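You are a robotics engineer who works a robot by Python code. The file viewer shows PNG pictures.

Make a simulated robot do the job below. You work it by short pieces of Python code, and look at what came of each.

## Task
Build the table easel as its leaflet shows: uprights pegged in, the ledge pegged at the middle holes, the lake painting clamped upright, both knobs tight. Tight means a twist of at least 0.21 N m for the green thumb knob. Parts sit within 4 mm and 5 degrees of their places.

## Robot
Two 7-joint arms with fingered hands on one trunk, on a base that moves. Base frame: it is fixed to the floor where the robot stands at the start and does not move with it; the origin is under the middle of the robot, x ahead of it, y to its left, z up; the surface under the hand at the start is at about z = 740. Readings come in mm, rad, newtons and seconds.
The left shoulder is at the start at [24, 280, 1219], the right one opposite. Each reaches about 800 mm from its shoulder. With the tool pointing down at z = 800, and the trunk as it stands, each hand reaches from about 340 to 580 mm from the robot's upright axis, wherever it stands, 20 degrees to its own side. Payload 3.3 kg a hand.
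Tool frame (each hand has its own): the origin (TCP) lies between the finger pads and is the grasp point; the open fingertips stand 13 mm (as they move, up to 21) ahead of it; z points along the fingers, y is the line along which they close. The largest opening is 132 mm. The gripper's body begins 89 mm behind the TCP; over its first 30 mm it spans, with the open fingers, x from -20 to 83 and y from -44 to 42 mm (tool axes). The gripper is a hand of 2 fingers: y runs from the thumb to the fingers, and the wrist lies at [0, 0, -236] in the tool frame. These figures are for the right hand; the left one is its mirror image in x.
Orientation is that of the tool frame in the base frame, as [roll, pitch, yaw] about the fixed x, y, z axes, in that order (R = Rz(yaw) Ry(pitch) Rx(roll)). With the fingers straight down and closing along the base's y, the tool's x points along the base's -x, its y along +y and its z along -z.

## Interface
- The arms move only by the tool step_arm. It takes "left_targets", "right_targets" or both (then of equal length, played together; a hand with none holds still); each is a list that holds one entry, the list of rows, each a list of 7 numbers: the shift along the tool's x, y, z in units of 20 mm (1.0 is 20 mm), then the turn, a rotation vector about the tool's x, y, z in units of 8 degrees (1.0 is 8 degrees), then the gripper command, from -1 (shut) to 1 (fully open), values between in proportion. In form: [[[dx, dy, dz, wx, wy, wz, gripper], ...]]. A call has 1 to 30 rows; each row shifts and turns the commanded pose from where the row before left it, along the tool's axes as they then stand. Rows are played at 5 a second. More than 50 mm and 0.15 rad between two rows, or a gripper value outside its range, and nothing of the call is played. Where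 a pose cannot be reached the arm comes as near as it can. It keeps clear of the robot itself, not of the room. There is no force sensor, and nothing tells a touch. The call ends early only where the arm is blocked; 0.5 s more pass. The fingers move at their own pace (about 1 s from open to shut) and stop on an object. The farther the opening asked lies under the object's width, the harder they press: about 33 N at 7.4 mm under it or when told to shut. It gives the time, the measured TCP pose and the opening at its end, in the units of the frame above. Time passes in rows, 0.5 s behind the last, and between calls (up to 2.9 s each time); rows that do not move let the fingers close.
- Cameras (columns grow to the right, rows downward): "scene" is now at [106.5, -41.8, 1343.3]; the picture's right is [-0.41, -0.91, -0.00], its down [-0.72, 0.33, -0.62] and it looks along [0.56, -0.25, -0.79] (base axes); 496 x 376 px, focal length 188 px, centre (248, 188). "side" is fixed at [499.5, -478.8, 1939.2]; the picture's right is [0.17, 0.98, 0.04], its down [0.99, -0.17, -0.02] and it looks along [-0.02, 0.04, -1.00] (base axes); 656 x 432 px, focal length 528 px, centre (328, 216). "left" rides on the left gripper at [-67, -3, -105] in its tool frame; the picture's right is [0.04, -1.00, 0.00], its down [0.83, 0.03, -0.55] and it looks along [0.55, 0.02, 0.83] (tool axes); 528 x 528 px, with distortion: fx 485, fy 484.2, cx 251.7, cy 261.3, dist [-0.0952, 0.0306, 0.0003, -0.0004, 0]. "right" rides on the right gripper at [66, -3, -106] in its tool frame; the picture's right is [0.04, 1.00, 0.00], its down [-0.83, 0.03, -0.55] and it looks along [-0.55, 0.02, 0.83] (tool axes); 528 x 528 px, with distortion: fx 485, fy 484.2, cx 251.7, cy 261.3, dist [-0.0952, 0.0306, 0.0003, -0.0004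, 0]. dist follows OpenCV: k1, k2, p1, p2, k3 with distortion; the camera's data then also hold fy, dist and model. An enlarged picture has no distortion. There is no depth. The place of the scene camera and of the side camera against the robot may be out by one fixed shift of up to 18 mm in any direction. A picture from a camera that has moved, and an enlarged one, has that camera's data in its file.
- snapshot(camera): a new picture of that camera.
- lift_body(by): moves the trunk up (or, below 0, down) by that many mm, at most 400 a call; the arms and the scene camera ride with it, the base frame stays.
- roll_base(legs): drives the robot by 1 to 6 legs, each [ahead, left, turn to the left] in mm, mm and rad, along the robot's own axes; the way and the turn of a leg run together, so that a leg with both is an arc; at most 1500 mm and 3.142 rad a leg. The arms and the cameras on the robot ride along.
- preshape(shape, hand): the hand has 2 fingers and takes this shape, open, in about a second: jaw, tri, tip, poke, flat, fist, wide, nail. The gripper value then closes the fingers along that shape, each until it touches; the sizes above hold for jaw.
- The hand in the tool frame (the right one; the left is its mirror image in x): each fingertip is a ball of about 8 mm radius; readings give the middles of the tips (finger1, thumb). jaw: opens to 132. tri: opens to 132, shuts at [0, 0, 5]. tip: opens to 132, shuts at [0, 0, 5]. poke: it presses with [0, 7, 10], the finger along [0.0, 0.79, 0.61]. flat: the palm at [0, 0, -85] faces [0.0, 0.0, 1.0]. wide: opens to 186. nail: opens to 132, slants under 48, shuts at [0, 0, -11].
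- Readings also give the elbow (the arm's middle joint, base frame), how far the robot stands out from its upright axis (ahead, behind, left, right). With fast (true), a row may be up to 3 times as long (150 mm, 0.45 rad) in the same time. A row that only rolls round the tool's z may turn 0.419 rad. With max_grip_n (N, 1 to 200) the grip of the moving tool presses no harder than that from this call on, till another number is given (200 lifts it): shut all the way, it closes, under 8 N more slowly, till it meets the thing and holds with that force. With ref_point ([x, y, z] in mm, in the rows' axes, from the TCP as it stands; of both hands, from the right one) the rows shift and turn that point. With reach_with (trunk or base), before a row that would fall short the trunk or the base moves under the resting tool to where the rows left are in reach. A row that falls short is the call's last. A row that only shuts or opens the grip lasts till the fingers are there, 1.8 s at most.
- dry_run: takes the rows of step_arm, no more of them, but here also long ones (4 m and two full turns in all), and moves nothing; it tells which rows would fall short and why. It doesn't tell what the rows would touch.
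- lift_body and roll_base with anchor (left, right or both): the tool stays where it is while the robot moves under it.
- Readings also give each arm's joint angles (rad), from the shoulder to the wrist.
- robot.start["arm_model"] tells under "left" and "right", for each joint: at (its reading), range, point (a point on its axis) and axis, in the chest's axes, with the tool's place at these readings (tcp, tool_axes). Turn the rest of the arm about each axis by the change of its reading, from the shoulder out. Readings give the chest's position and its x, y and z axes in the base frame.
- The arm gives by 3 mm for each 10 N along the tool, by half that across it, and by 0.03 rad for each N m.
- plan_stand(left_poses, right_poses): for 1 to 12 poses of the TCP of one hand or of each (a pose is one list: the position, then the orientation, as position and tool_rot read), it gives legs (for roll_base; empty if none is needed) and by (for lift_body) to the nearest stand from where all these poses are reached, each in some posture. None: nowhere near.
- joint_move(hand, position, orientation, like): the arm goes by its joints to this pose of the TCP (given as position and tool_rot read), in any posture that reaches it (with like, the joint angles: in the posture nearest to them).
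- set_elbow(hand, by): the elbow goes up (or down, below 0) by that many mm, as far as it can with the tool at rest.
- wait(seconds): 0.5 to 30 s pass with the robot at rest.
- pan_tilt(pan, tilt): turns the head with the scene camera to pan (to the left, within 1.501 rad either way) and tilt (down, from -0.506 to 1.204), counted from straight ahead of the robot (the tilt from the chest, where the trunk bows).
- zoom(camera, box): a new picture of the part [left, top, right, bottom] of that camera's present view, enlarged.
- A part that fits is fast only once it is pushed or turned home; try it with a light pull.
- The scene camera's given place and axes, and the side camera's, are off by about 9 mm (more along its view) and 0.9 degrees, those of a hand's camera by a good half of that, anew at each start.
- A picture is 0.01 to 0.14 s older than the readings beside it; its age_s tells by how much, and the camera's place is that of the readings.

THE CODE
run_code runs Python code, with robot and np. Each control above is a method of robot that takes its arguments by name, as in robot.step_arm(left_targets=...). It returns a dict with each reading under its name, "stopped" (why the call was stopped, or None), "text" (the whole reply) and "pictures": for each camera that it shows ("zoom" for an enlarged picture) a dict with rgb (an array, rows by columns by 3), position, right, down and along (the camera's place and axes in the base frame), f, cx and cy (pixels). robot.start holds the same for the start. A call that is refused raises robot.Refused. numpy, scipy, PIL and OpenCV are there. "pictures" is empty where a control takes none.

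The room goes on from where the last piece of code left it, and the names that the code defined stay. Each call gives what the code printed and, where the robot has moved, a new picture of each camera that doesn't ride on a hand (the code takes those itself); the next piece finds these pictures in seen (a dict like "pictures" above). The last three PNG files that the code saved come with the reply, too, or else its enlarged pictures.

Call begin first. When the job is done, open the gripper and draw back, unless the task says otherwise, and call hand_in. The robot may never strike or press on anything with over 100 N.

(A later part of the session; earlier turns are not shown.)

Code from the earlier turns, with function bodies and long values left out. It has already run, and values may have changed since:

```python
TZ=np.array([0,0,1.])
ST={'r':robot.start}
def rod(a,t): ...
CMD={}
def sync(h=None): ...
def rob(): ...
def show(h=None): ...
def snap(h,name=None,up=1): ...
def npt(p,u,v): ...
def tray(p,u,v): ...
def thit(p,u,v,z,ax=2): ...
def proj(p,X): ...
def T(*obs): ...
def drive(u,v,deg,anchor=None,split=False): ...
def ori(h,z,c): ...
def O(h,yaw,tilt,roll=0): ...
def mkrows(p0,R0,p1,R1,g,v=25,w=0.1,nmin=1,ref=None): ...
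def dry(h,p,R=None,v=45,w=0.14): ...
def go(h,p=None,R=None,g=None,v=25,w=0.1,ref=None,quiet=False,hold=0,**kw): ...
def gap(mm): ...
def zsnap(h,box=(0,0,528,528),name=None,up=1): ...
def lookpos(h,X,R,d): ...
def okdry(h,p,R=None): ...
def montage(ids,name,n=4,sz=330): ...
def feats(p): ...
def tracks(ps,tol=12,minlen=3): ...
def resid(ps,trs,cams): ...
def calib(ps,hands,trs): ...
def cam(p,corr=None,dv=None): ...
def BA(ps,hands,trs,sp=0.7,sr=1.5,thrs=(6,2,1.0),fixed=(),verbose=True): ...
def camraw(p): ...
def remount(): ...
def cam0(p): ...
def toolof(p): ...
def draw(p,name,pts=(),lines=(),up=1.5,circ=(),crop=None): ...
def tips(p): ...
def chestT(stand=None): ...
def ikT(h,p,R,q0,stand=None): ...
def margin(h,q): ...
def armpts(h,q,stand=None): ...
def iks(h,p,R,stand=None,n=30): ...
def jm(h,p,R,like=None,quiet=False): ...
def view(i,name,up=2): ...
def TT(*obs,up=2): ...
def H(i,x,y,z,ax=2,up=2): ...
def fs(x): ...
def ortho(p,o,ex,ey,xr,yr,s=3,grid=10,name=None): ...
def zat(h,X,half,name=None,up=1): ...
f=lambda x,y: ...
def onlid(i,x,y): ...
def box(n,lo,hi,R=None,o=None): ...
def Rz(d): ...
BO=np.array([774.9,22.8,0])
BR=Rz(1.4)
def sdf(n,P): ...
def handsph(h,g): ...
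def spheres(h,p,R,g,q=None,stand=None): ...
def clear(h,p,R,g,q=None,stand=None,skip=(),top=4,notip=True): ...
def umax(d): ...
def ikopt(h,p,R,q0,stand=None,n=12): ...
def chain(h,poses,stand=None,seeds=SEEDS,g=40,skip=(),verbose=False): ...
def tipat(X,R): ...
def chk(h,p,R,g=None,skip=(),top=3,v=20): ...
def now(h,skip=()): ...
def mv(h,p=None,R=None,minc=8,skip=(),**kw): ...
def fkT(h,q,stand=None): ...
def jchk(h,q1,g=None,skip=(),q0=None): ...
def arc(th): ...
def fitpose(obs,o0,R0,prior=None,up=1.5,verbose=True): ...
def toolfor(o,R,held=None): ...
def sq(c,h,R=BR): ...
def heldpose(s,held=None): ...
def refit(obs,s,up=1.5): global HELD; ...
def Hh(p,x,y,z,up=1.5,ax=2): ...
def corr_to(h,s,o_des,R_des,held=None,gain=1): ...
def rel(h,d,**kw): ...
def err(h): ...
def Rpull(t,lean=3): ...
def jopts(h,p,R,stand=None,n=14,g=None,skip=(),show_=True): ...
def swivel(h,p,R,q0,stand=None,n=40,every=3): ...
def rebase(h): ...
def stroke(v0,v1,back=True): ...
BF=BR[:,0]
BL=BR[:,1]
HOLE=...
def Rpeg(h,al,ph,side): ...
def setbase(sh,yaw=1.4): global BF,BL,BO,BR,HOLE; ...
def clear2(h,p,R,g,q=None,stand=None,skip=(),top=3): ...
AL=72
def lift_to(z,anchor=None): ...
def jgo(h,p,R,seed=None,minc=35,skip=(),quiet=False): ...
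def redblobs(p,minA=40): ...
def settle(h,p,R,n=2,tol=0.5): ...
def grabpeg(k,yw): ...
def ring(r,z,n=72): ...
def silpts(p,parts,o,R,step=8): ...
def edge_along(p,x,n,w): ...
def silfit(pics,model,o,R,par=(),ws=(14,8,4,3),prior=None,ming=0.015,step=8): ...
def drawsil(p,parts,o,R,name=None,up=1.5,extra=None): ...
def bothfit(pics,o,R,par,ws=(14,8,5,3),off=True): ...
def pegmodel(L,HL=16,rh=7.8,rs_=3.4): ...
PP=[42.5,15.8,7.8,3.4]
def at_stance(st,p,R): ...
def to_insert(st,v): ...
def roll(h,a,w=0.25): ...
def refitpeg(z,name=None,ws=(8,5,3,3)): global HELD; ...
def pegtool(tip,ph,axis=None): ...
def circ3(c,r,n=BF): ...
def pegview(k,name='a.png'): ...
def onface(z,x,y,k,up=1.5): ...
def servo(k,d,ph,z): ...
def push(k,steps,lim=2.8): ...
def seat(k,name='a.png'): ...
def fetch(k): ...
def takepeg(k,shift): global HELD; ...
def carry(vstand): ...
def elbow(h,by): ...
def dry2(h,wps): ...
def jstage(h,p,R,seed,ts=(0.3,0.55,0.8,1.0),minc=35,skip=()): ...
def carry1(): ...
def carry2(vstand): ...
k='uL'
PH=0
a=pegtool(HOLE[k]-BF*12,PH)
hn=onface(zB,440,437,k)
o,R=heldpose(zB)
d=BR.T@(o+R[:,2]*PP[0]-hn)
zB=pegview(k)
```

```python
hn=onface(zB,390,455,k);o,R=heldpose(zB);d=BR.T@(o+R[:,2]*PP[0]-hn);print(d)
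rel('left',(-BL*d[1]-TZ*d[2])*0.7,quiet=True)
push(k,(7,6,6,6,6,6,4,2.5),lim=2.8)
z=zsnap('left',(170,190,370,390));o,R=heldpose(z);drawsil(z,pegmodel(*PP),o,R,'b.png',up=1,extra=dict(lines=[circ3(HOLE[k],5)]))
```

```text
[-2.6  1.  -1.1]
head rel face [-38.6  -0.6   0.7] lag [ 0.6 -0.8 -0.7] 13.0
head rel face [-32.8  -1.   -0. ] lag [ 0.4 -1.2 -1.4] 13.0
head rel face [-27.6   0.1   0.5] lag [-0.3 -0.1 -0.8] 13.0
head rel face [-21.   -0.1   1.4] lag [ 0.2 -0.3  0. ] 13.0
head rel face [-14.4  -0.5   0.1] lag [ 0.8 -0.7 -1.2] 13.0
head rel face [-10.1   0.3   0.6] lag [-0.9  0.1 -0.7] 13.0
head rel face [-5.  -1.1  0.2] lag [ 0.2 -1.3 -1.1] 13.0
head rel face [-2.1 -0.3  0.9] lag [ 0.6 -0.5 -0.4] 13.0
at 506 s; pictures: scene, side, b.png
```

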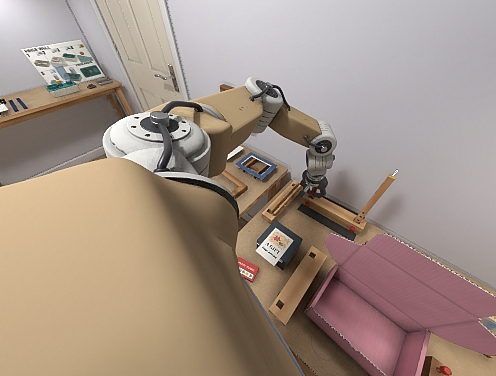

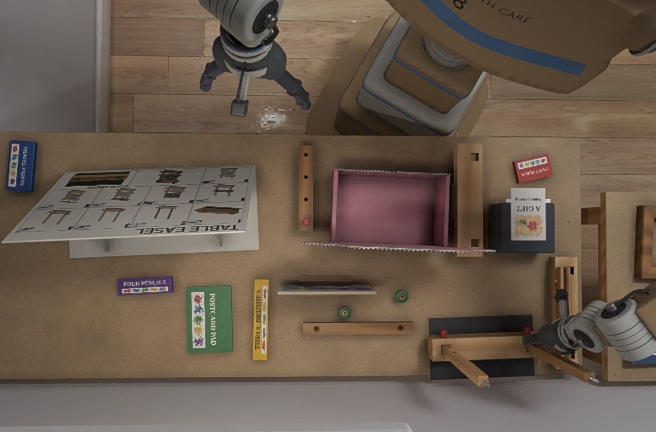

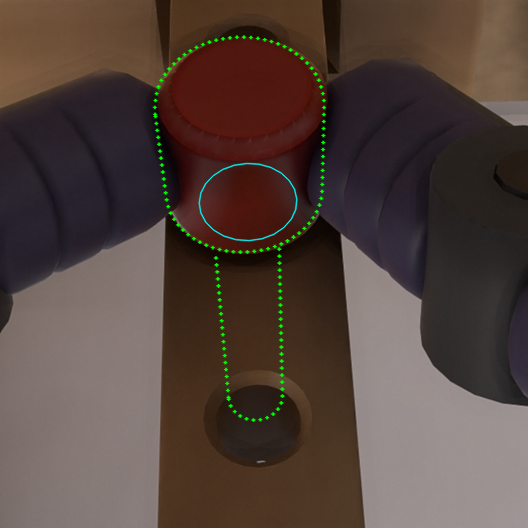

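```python
def seat(k,name='a.png'):
    go('left',g=gap(30),hold=2,quiet=True)
    rel('left',-BF*28,v=8,quiet=True)
    go('left',g=gap(1),hold=3,quiet=True);print('tips',ST['r']['left_fingertips'])
    s=rebase('left');R=CMD['left'][1]
    for d in(28,25,23,21.5,20.3):
        go('left',tipat(HOLE[k]-BF*d,R),v=2,quiet=True);s=snap('left');tp,tR=toolof(s);a=BR.T@(tp+5*tR[:,2]-HOLE[k]);print(d,'tips rel face',a)
        if -a[0]-d>2.2: break
    go('left',tipat(HOLE[k]-BF*40,R),v=6,quiet=True)
    go('left',CMD['left'][0]-R[:,2]*45,g=gap(50),v=12,quiet=True)
    z=zat('left',HOLE[k]-BF*5,45);drawsil(z,pegmodel(*PP)[:1],HOLE[k],np.stack([BL,TZ,BF],1),name,up=1)
seat(k,'c.png')
box('peguL',[-16,-8,-8],[44,8,8],BR,HOLE['uL'])
mv('left',[745,90,930],Rpeg('left',AL,0,-1),quiet=True)
fetch(3)
```

```text
tips [[0.0, 4.9, 4.9], [-0.3, -6.4, 3.7]]
28 tips rel face [-27.1  -0.3   0.9]
25 tips rel face [-23.7  -0.8   0.6]
23 tips rel face [-22.9   0.3   2.4]
21.5 tips rel face [-22.7   0.1   2. ]
20.3 tips rel face [-23.2  -0.1   0.5]
left [ 497.9 -402.2  883.6] z [0.9, 0.29, -0.31] y [-0.31, 0.95, 0.0] gap 40.0  err [-0.2 -0.3 -0.3] rot(mrad) [-0.3  0.7  0. ] 
   q [0.99, 0.26, -1.39, 1.53, -1.05, -1.87, -2.0] elb [ 256.  -239.9 1030.4]
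robot [ -71.5 -507.5  -11.3] chest z 1191.3 t 530.6 stopped None
[-0.6 -1.1 -0.7] [[-0.1, 22.0, 4.9], [0.4, -24.6, 5.5]]
at 535 s; pictures: scene, side, c.png, a.png, b.png
```

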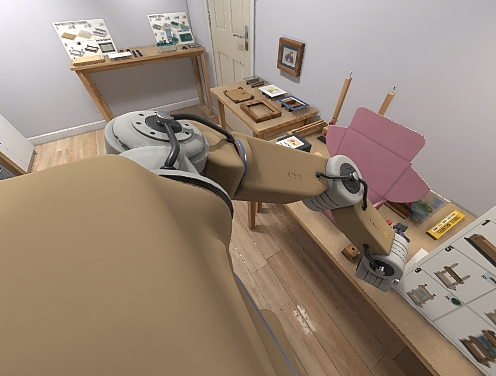

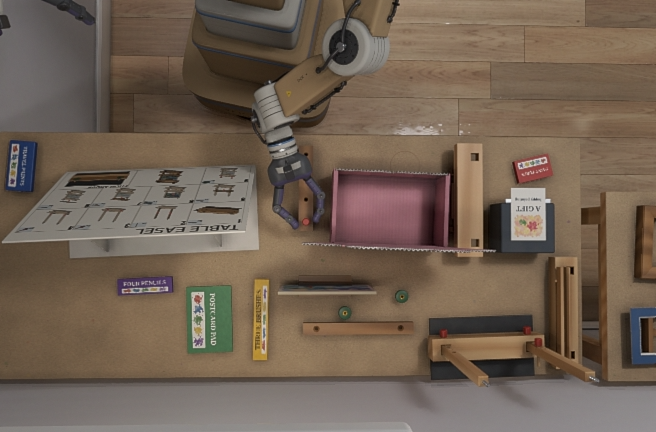

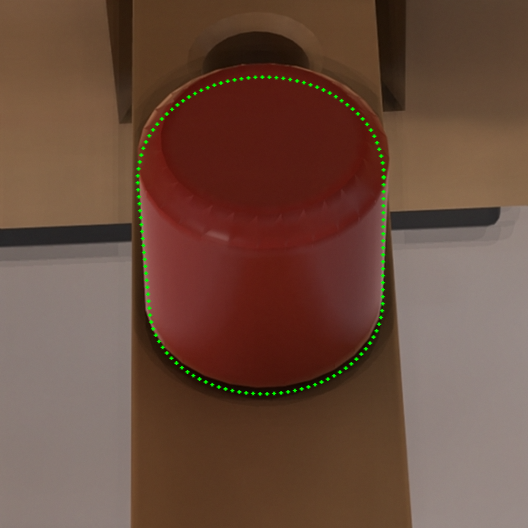

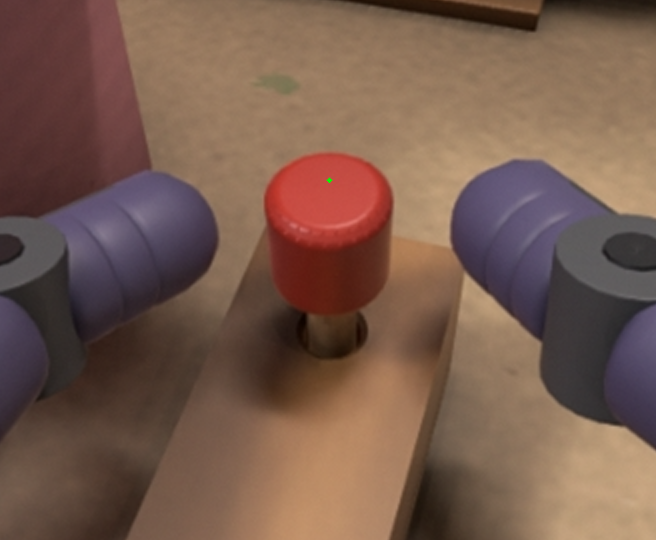

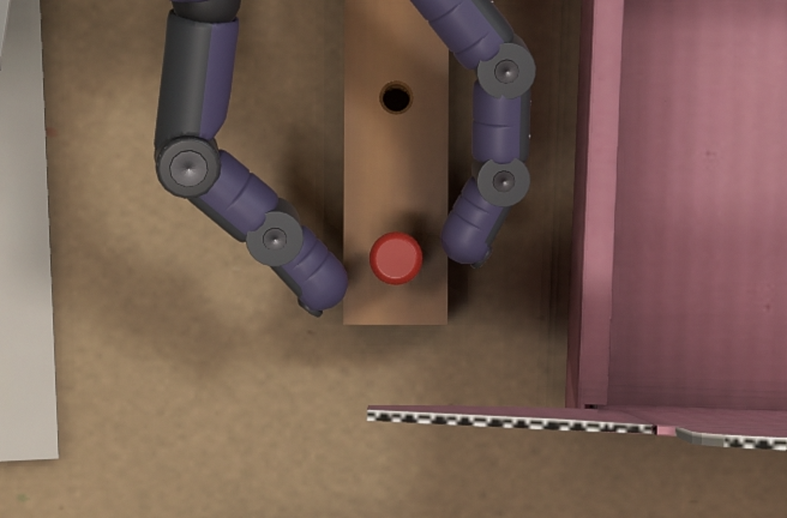

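```python
takepeg(3,[-0.9,0.4,0])
rel('left',[-40,0,0],quiet=True)
carry1();s=carry2(-150)
k='uR';PH=15
print([clear2('left',*pegtool(HOLE[k]-BF*d+[0,0,h_],PH),14,top=1)[0] for d,h_ in((12,30),(12,0),(-41,0))])
a=pegtool(HOLE[k]-BF*12+[0,0,30],PH);mv('left',*a,v=15,quiet=True)
a=pegtool(HOLE[k]-BF*12,PH);mv('left',*a,v=8)
zB=pegview(k,'b.png');snap('left','c.png',1)
```

```text
10.9 [[0.3, 13.7, 4.5], [0.4, -11.8, 4.2]]
peg shift [-0.5  0.4  0.4] turn deg [ 0.3 -0.6 -1.2] med 0.52
axis in world [  14.6  -13.2 -999.8] held [7.3 0.9 6.1]
left [739.   10.4 927.3] z [0.31, 0.0, -0.95] y [0.02, -1.0, 0.0] gap 11.1  err [-0.3 -0.  -0.3] rot(mrad) [-0.6 -0.2 -0.9] 
   q [1.56, 1.05, -1.78, 1.89, -1.29, -0.39, 1.37] elb [ 601.8  200.6 1269.3]
robot [ 175.4 -153.3  -29.9] chest z 1279.3 t 560.5 stopped None
[(51, 'lid', 'camera'), (100, 'upR', 'finger'), (109, 'upL', 'finger')]
peg shift [ 0.5 -0.3  0.8] turn deg [-0.2 -0.   0.5] med 0.45
[(26, 'lid', 'camera'), (26, 'lid', 'camera'), (19, 'upR', 'finger')]
left [769.5 -71.  833.6] z [0.33, -0.24, -0.91] y [0.01, -0.97, 0.25] gap 11.1  err [-2.3  0.2 -0.2] rot(mrad) [ 4.3 -3.4  2.5] 
   q [1.25, 0.92, -1.76, 1.56, -0.71, -0.38, 1.08] elb [ 603.5  173.2 1209.8]
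robot [ 175.4 -153.2  -29.9] chest z 1279.3 t 563.6 stopped None
   path [(26, 'lid', 'camera'), (47, 'pegbR', 'tip'), (51, 'base', 'tip')] now [(23, 'lid', 'camera'), (47, 'pegbR', 'tip'), (52, 'base', 'tip')]
tip rel hole (fwd,left,up) [-13.5  -0.   -0. ] axis err deg [0.1 0.2]
at 564 s; pictures: scene, side, a.png, b.png, c.png
```

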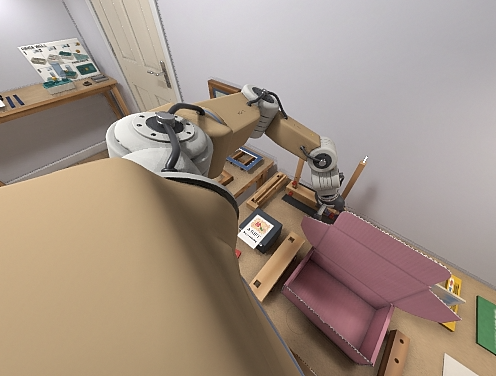

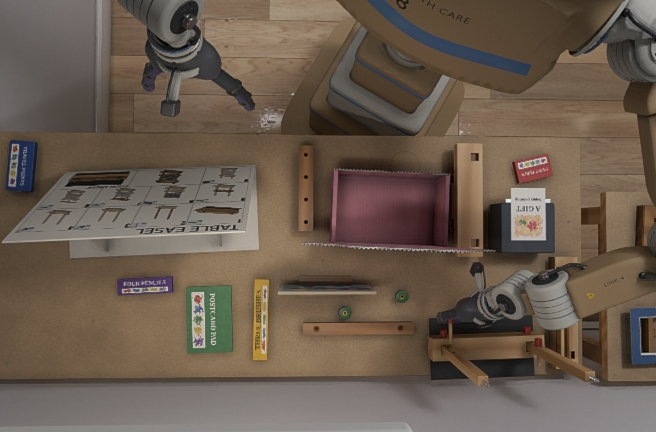

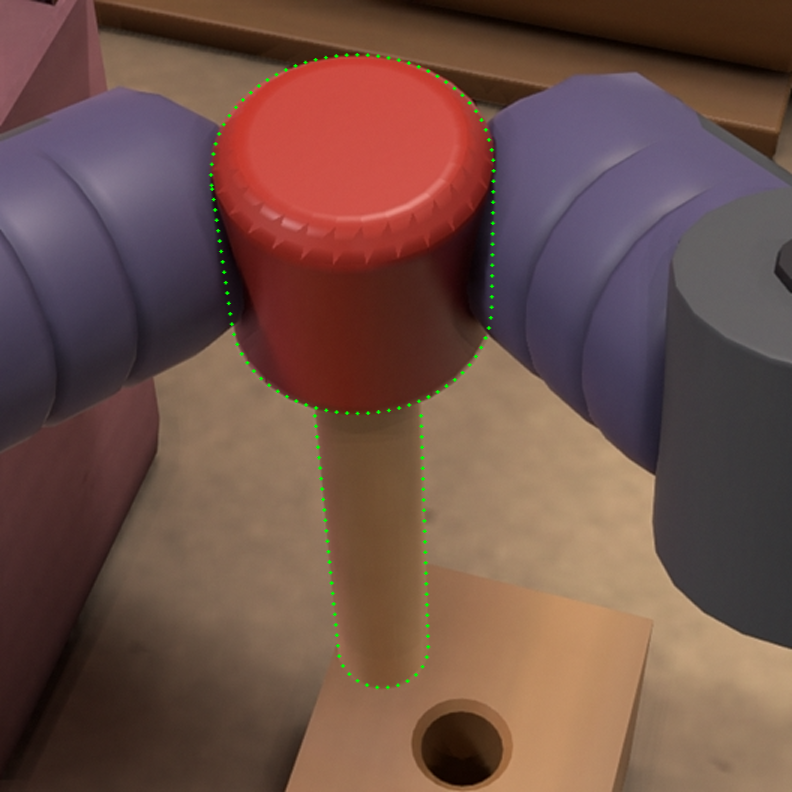

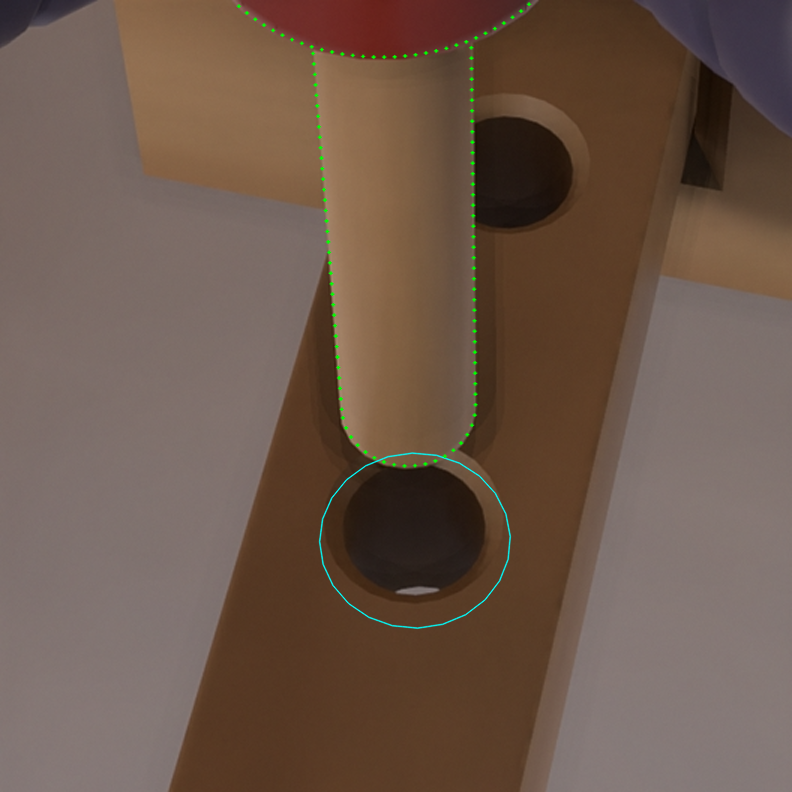

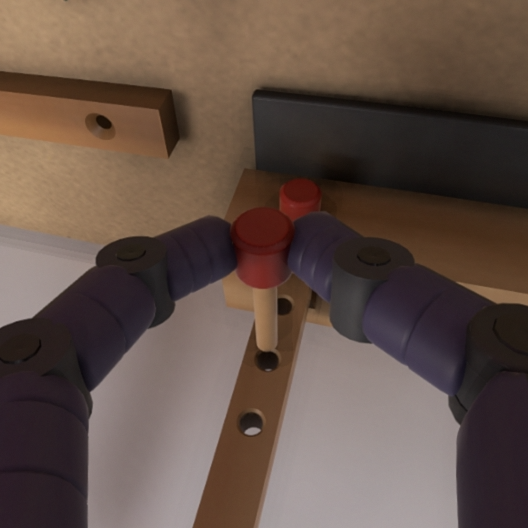

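```python
hn=onface(zB,414,521,k);print(hn-HOLE[k]);HOLE[k]=hn
servo(k,4,PH,zB);go('left',hold=2,quiet=True)
zB=pegview(k)
```

```text
[ 0.  -0.3 -1. ]
tip rel hole (fwd,left,up) [-4.   0.9  0.4] axis err deg [ 0.2 -0.1]
at 565 s; pictures: scene, side, a.png
```

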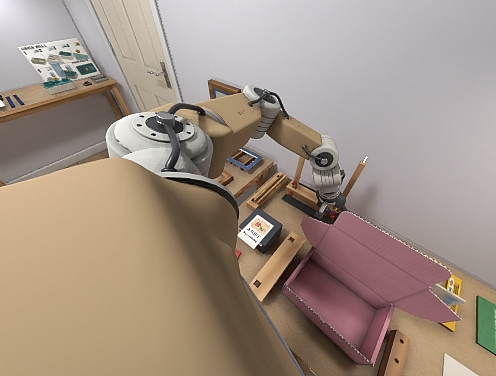

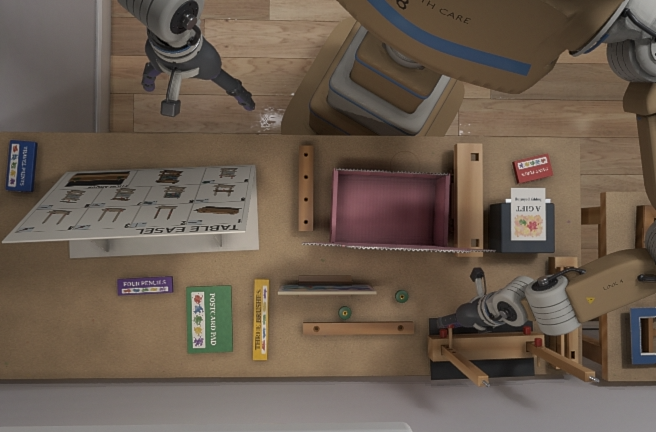

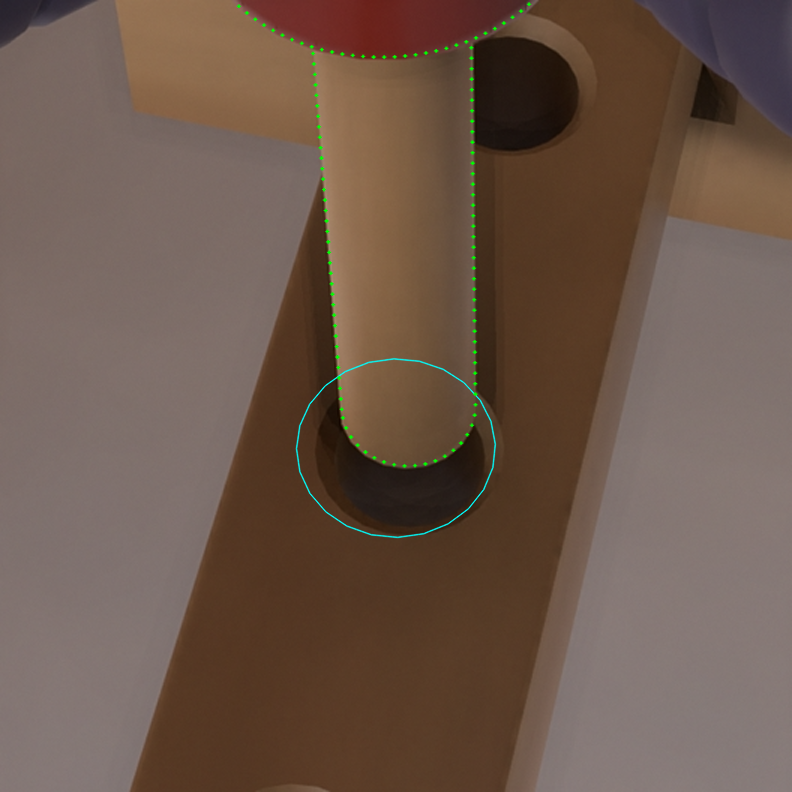

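```python
hn=onface(zB,410,451,k);o,R=heldpose(zB);d=BR.T@(o+R[:,2]*PP[0]-hn);print(d);HOLE[k]=(HOLE[k]+hn)/2
push(k,(8,6,6,6,6,6,4,2.5),lim=2.8)
s=snap('left');o,R=heldpose(s);dd=(BR.T@(o-HOLE[k]))[0]
z=zsnap('left',(170,190,370,390));drawsil(z,pegmodel(*PP),o,R,'b.png',up=1,extra=dict(lines=[circ3(HOLE[k],5)]))
if dd>-5:
    seat(k,'c.png');box('peguR',[-16,-8,-8],[44,8,8],BR,HOLE['uR'])
    mv('left',[755,20,930],Rpeg('left',AL,0,-1),quiet=True,g=gap(100));snap('left','a.png',1.5)
```

```text
[-4.   0.1  0.3]
head rel face [-37.7  -0.1   1.6] lag [ 0.8 -0.5  1.1] 11.1
head rel face [-30.4  -0.5   1.1] lag [ 2.  -0.9  0.7] 11.1
head rel face [-25.2   0.4   1.1] lag [1.3 0.  0.7] 11.1
head rel face [-19.5   0.2   0.5] lag [ 1.  -0.2  0. ] 11.1
head rel face [-13.1  -0.2   1.1] lag [ 1.4 -0.6  0.6] 11.1
head rel face [-7.3 -0.9  1.7] lag [ 1.2 -1.2  1.3] 11.1
head rel face [-3.1  0.1  0.6] lag [ 1.4 -0.2  0.2] 11.3
head rel face [-0.3 -0.4  1.8] lag [ 1.7 -0.7  1.4] 11.3
tips [[0.1, 7.0, 4.1], [0.2, -3.9, 3.6]]
28 tips rel face [-28.2   0.3  -0.5]
25 tips rel face [-25.4   0.9  -0.5]
23 tips rel face [-23.4   0.7   0.9]
21.5 tips rel face [-22.7  -0.    0.8]
20.3 tips rel face [-21.5   0.6   0.5]
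at 585 s; pictures: scene, side, b.png, c.png, a.png
```

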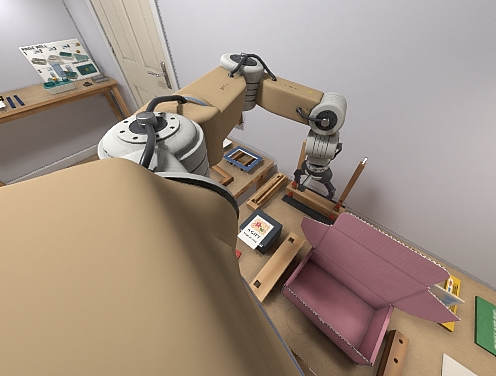

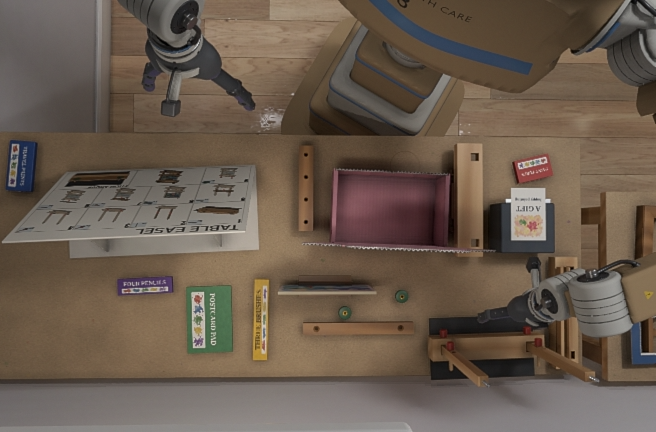

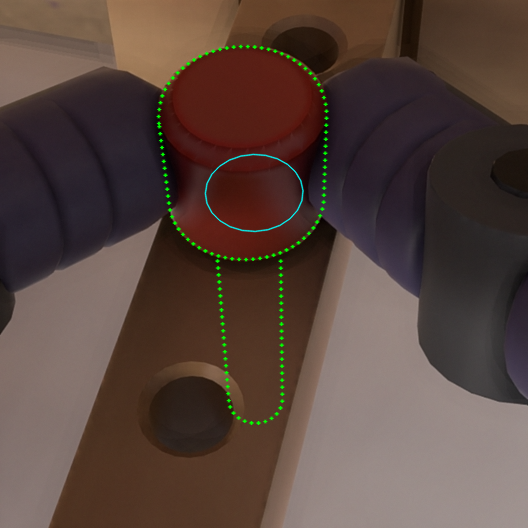

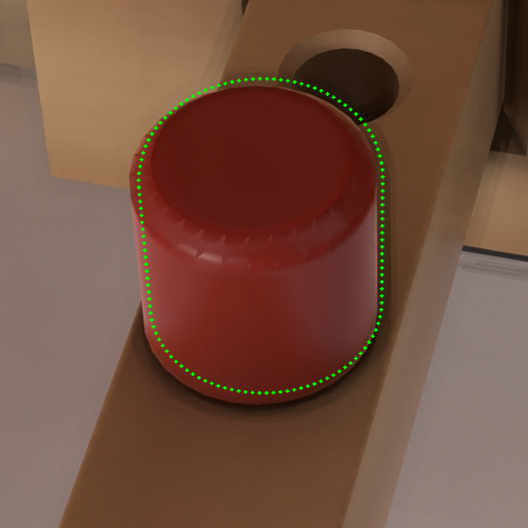

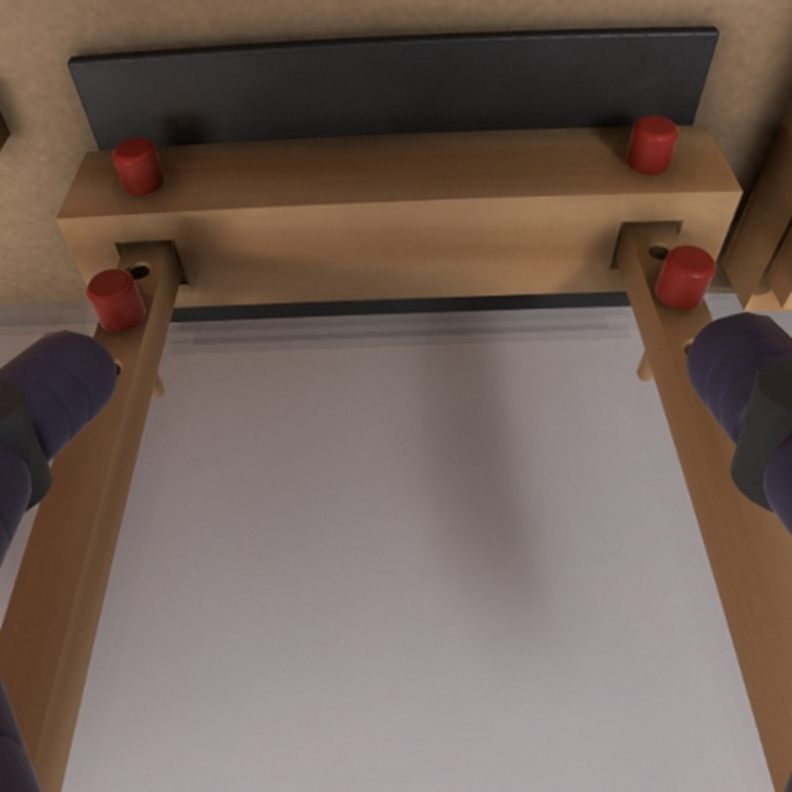

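```python
Rq=Rz(1.4)@O('left',180,-9);c1=BO+BF*(24+8.3)
for st in((176,-153,-30,1280),(176,-153,-45,1300),(176,-200,-45,1330)):
    b=chain('left',[(tipat(c1+BF*7+[0,0,830],Rq),Rq),(tipat(c1+BF*7+[0,0,772],Rq),Rq),(tipat(c1-BF*70+[0,0,772],Rq),Rq)],st,[[1.2,1,-1.7,1.3,-0.8,-0.3,1]],verbose=True)
print(clear('left',tipat(c1+BF*7+[0,0,772],Rq),Rq,80,top=5))
print(clear('left',tipat(c1-BF*20+[0,0,830],Rq),Rq,80,top=5))
```

```text
score -2.04 margin -2.04 None
   [1.32, 0.41, -2.54, 0.31, -0.65, 0.7, 1.03]
score 0.24 margin 0.54 (np.float64(24.467190043677633), 'stR')
   [1.19, 1.06, -1.79, 0.89, -0.91, 0.08, 0.73]
   [1.05, 0.86, -1.9, 0.58, -0.72, 0.26, 0.76]
   [0.87, 1.15, -1.56, 1.24, -0.78, -0.18, 0.86]
score 0.26 margin 0.33 (np.float64(26.274765969924317), 'upR')
   [1.06, 1.06, -1.78, 0.75, -0.79, 0.18, 0.65]
   [0.92, 0.8, -2.21, 0.36, -0.4, 0.54, 1.01]
   [0.69, 1.16, -1.47, 1.11, -0.67, -0.1, 0.74]
[(3, 'base', 'finger'), (16, 'peguL', 'finger'), (16, 'peguR', 'finger'), (21, 'plate', 'tip'), (24, 'upL', 'finger')]
[(15, 'upL', 'finger'), (15, 'upR', 'finger'), (25, 'peguR', 'finger'), (28, 'peguL', 'finger'), (31, 'base', 'tip')]
at 585 s; pictures: none, as the robot has not moved
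```

```python
mv('left',[745,60,1000],Rpeg('left',AL,0,-1),quiet=True,g=gap(70))
drive(172,-120,-30);r=drive(172,-130,-45,anchor='left');rebase('left');show('left')
mv('left',tipat(c1-BF*90+[0,0,850],Rq),Rq,quiet=True)
mv('left',tipat(c1+BF*9+[0,0,825],Rq),Rq,v=15)
mv('left',tipat(c1+BF*9+[0,0,775],Rq),Rq,v=8,minc=3)
snap('left','a.png',1)
```

```text
left [ 740.6   94.  1000. ] z [0.31, 0.0, -0.95] y [0.01, -1.0, -0.0] gap 69.6  err [ 0.   0.7 -0.2] rot(mrad) [-0.2  0.8  0.4] 
   q [1.99, 1.48, -1.96, 2.13, -1.48, -0.26, 1.3] elb [ 577.6  282.8 1294.8]
robot [ 174.6 -128.3  -37.6] chest z 1284.7 t 589.3 stopped None
left [882.4  25.1 830.9] z [0.15, 0.0, -0.99] y [0.02, -1.0, 0.0] gap 69.6  err [-0.8  0.3  1. ] rot(mrad) [-1.6  3.  -0. ] 
   q [1.36, 0.67, -2.14, 0.6, -0.87, 0.34, 0.83] elb [ 645.5   72.3 1216.6]
robot [ 174.6 -128.3  -37.6] chest z 1283.6 t 593.5 stopped None
   path [(17, 'upL', 'finger'), (17, 'upR', 'finger'), (28, 'peguR', 'finger')] now [(26, 'upL', 'finger'), (26, 'upR', 'finger'), (29, 'peguR', 'finger')]
left [882.9  24.6 780. ] z [0.15, 0.0, -0.99] y [0.02, -1.0, 0.0] gap 69.6  err [-0.2 -0.2  0.1] rot(mrad) [-0.5  4.1 -0.8] 
   q [1.15, 0.48, -2.5, 0.24, -0.52, 0.68, 1.15] elb [ 618.9   37.  1154.6]
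robot [ 174.6 -128.3  -37.6] chest z 1283.6 t 595.3 stopped None
   path [(6, 'base', 'finger'), (18, 'peguL', 'finger'), (18, 'peguR', 'finger')] now [(5, 'base', 'finger'), (18, 'peguL', 'finger'), (18, 'peguR', 'finger')]
at 595 s; pictures: scene, side, a.png
```

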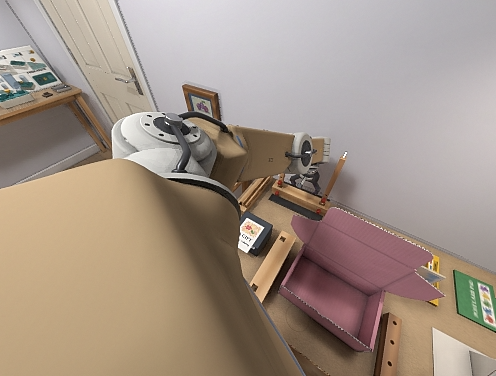

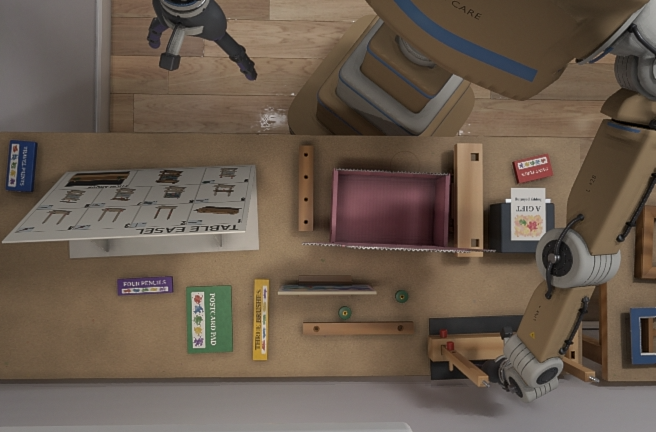

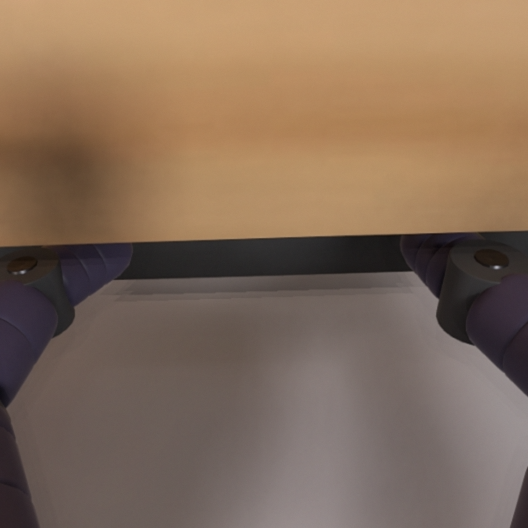

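```python
def setbase2(sh,yaw=1.4):
    setbase(sh,yaw)
    for k in HOLE: box('peg'+k,[-16,-8,-8],[44,8,8],BR,HOLE[k])
for d in(20,40,58,70):
    go('left',tipat(c1-BF*d+[0,0,775],Rq),v=4,quiet=True);setbase2((68-d+2,1.6*(68-d)/68));print(d,err('left'),now('left',('base','plate')))
go('left',tipat(c1-BF*56+[0,0,776],Rq),v=5,quiet=True)
mv('left',tipat(c1-BF*56+[0,0,830],Rq),Rq,v=10,minc=3,quiet=True)
mv('left',[730,22,860],Rq,v=15,minc=8,quiet=True)
zs=zat('side',BO+[0,0,790],62);draw(zs,'a.png',lines=[[BO+BR@[x,y,790.5] for x,y in((24,125),(24,-125),(-24,-125),(-24,125),(24,125))]],up=1.5)
```

```text
20 [ 3.  -1.1  3.5 -4.5 -3.   0.5] [(17, 'peguR', 'finger'), (19, 'peguL', 'finger'), (21, 'upR', 'finger')]
40 [ 4.6  0.2  3.5 -4.4 -4.   1.5] [(18, 'peguL', 'finger'), (18, 'peguR', 'finger'), (22, 'upL', 'finger')]
58 [ 4.   0.5  3.5 -4.4 -4.   1.5] [(17, 'peguL', 'finger'), (18, 'peguR', 'finger'), (21, 'upL', 'finger')]
70 [ 4.1 -1.4  3.3 -6.3 -6.1  5.2] [(17, 'peguR', 'finger'), (19, 'peguL', 'finger'), (21, 'upR', 'finger')]
at 606 s; pictures: scene, side, a.png
```

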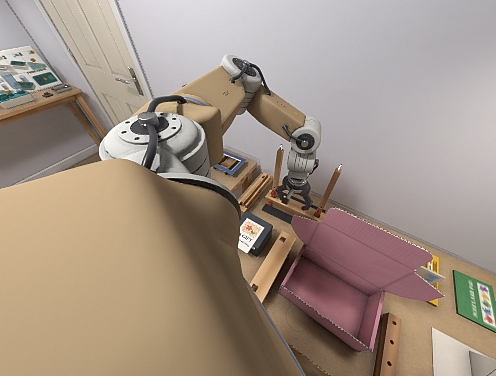

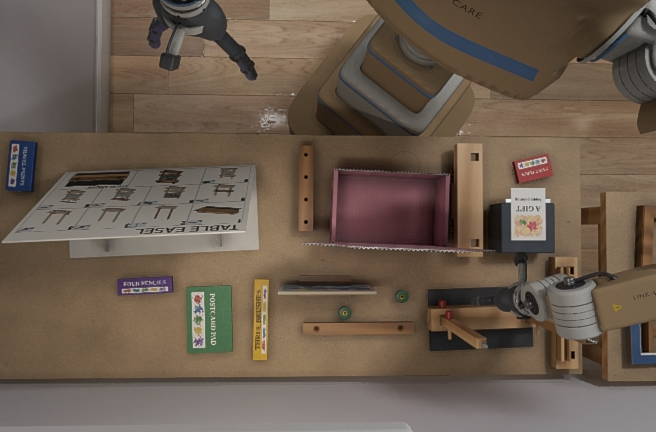

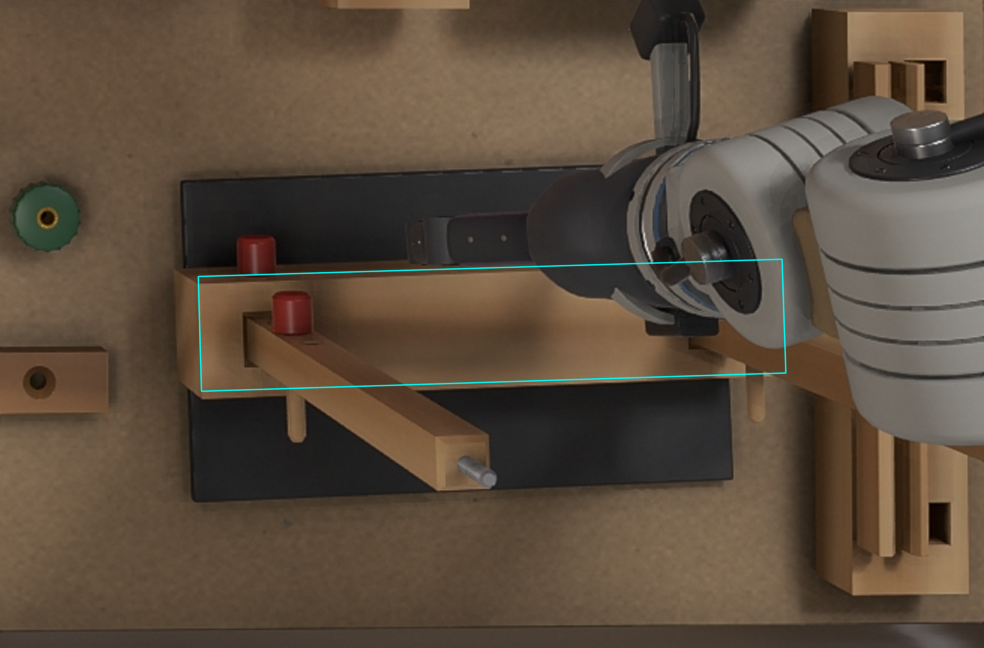

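```python
setbase2((2.5,0))
mv('left',[725,40,960],Rq,quiet=True,g=gap(60));mv('left',[720,40,1130],Rq,quiet=True)
V=[]
for p_,R_ in(([745,22,1150],O('left',180,0)),([800,100,1150],O('left',120,0)),([790,130,1140],O('left',90,-12))):
    try:
        mv('left',p_,R_,g=1,quiet=True,hold=2);V.append(snap('left'))
    except RuntimeError: pass
tops=[BO+BR@[0,y,1034] for y in(95,-95)]
for s,n in zip(V,'abc'): draw(s,n+'.png',lines=[sq(t-[0,0,3],9) for t in tops],pts=[t+[0,0,26] for t in tops],up=2);print(s['id'])
```

```text
NOT MOVED [(62, 'wall', 'finger'), (77, 'stL', 'tip'), (86, 'stR', 'tip')] left hand would fall short: row 1, 2, 3, 4, 5, 6, 7, 8 (row 1: joint 3, 5 at its end (1 is at the shoulder); short by 6.0 mm and 0.052 rad; another posture of the arm reaches the last pose; with reach_with the robot looks for a place from which the rows are in reach)
left fingertips at the last pose, as now bent (base frame): [[735.0, -63.0, 1145.0], [873.0, -12.0, 1145.0]]
NOT MOVED [(62, 'wall', 'finger'), (72, 'stL', 'tip'), (87, 'stR', 'tip')] left hand would fall short: row 2, 3, 4, 5, 6, 7, 8, 9, 10, 11, 12 (row 2: joint 3, 5 at its end (1 is at the shoulder); short by 7.0 mm and 0.07 rad; another posture of the arm reaches the last pose; with reach_with the robot looks for a place from which the rows are in reach)
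left fingertips at the last pose, as now bent (base frame): [[726.0, 6.0, 1135.0], [872.0, -19.0, 1135.0]]
269
at 611 s; pictures: scene, side, a.png
```

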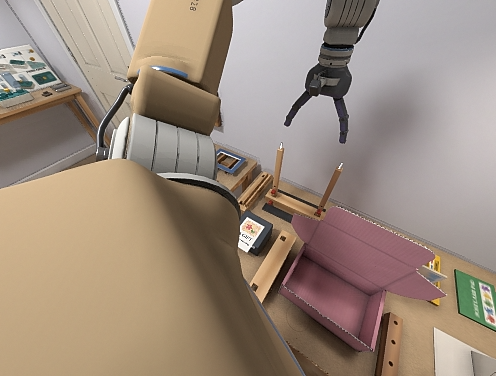

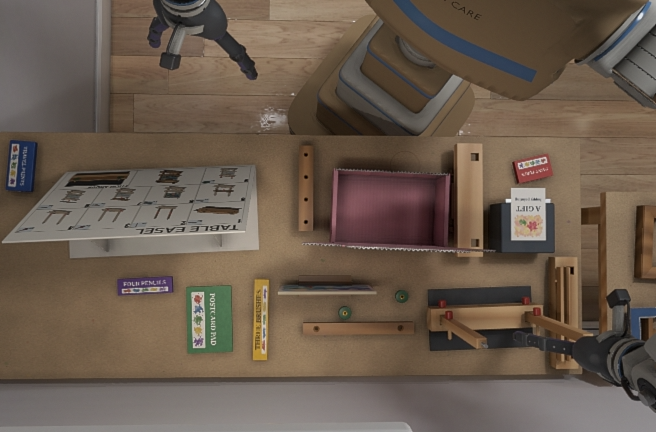

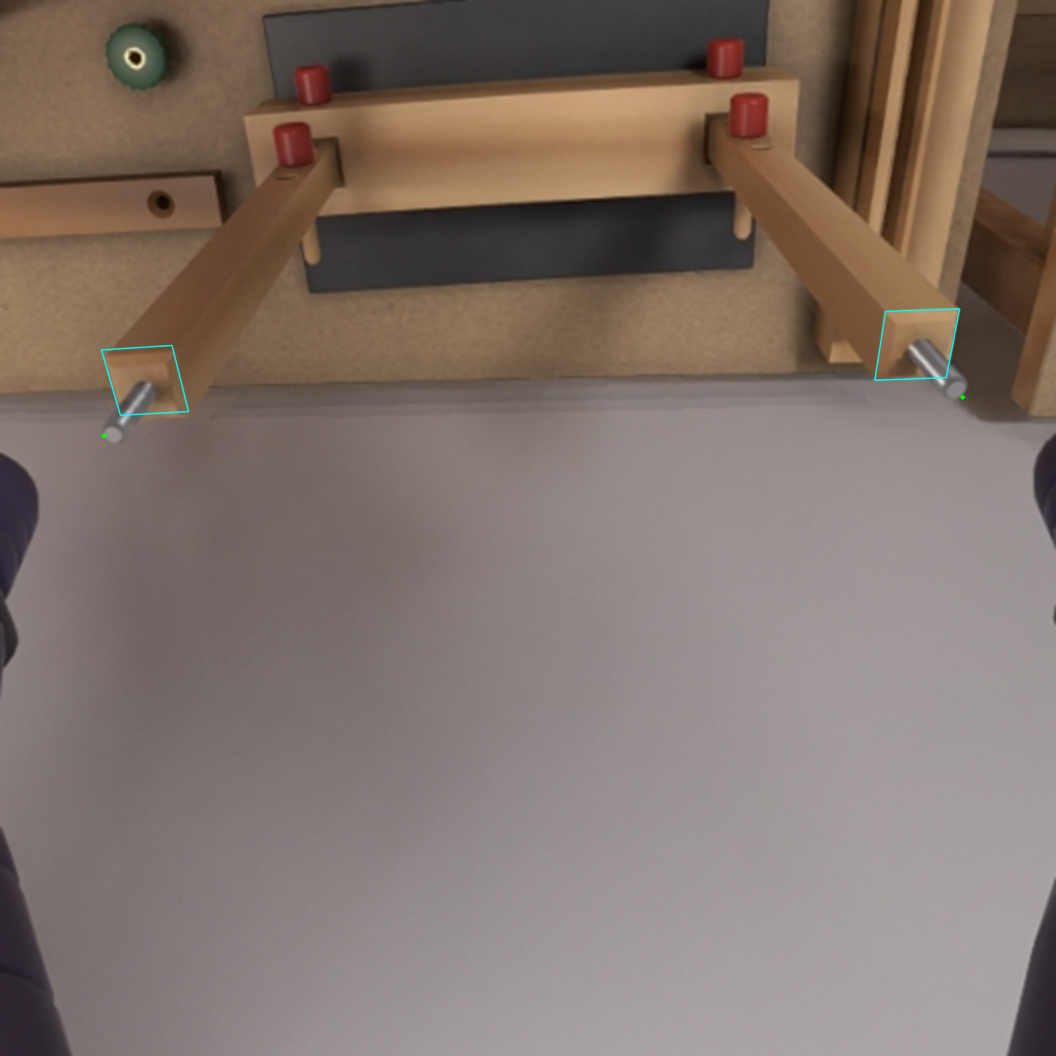

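```python
lift_to(1390,anchor='left');rebase('left');show('left')
for p_,R_ in(([790,110,1140],O('left',120,0)),([770,150,1130],O('left',90,-8)),([800,210,1040],O('left',180,15))):
    try:
        if p_[2]<1100: mv('left',[790,215,1130],R_,quiet=True)
        mv('left',p_,R_,g=1,quiet=True,hold=2);V.append(snap('left'))
    except RuntimeError: pass
for s,n in zip(V[1:],'abc'): draw(s,n+'.png',lines=[sq(t-[0,0,3],9) for t in tops],pts=[t+[0,0,26] for t in tops],up=2);print(s['id'])
```

```text
left [ 745.8   21.6 1150.2] z [-0.0, 0.0, -1.0] y [0.0, -1.0, -0.0] gap 130.9  err [ 0.2 -0.1  0.6] rot(mrad) [ 0.8 -0.4  0.3] 
   q [2.38, 0.95, -2.55, 1.73, -1.23, 0.38, 1.28] elb [ 611.9  180.  1508.3]
robot [ 174.6 -128.3  -37.6] chest z 1388.2 t 613.2 stopped None
NOT MOVED [(53, 'wall', 'wrist'), (60, 'stL', 'tip'), (84, 'upL', 'tip')] left hand would fall short: row 5, 7, 8, 9, 10, 11, 12 (row 5: joint 3, 5 at its end (1 is at the shoulder); short by 4.0 mm and 0.07 rad; another posture of the arm reaches the last pose; with reach_with the robot looks for a place from which the rows are in reach)
left fingertips at the last pose, as now bent (base frame): [[801.0, 5.0, 1125.0], [827.0, 150.0, 1126.0]]
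271
272
at 618 s; pictures: scene, side, a.png, b.png
```

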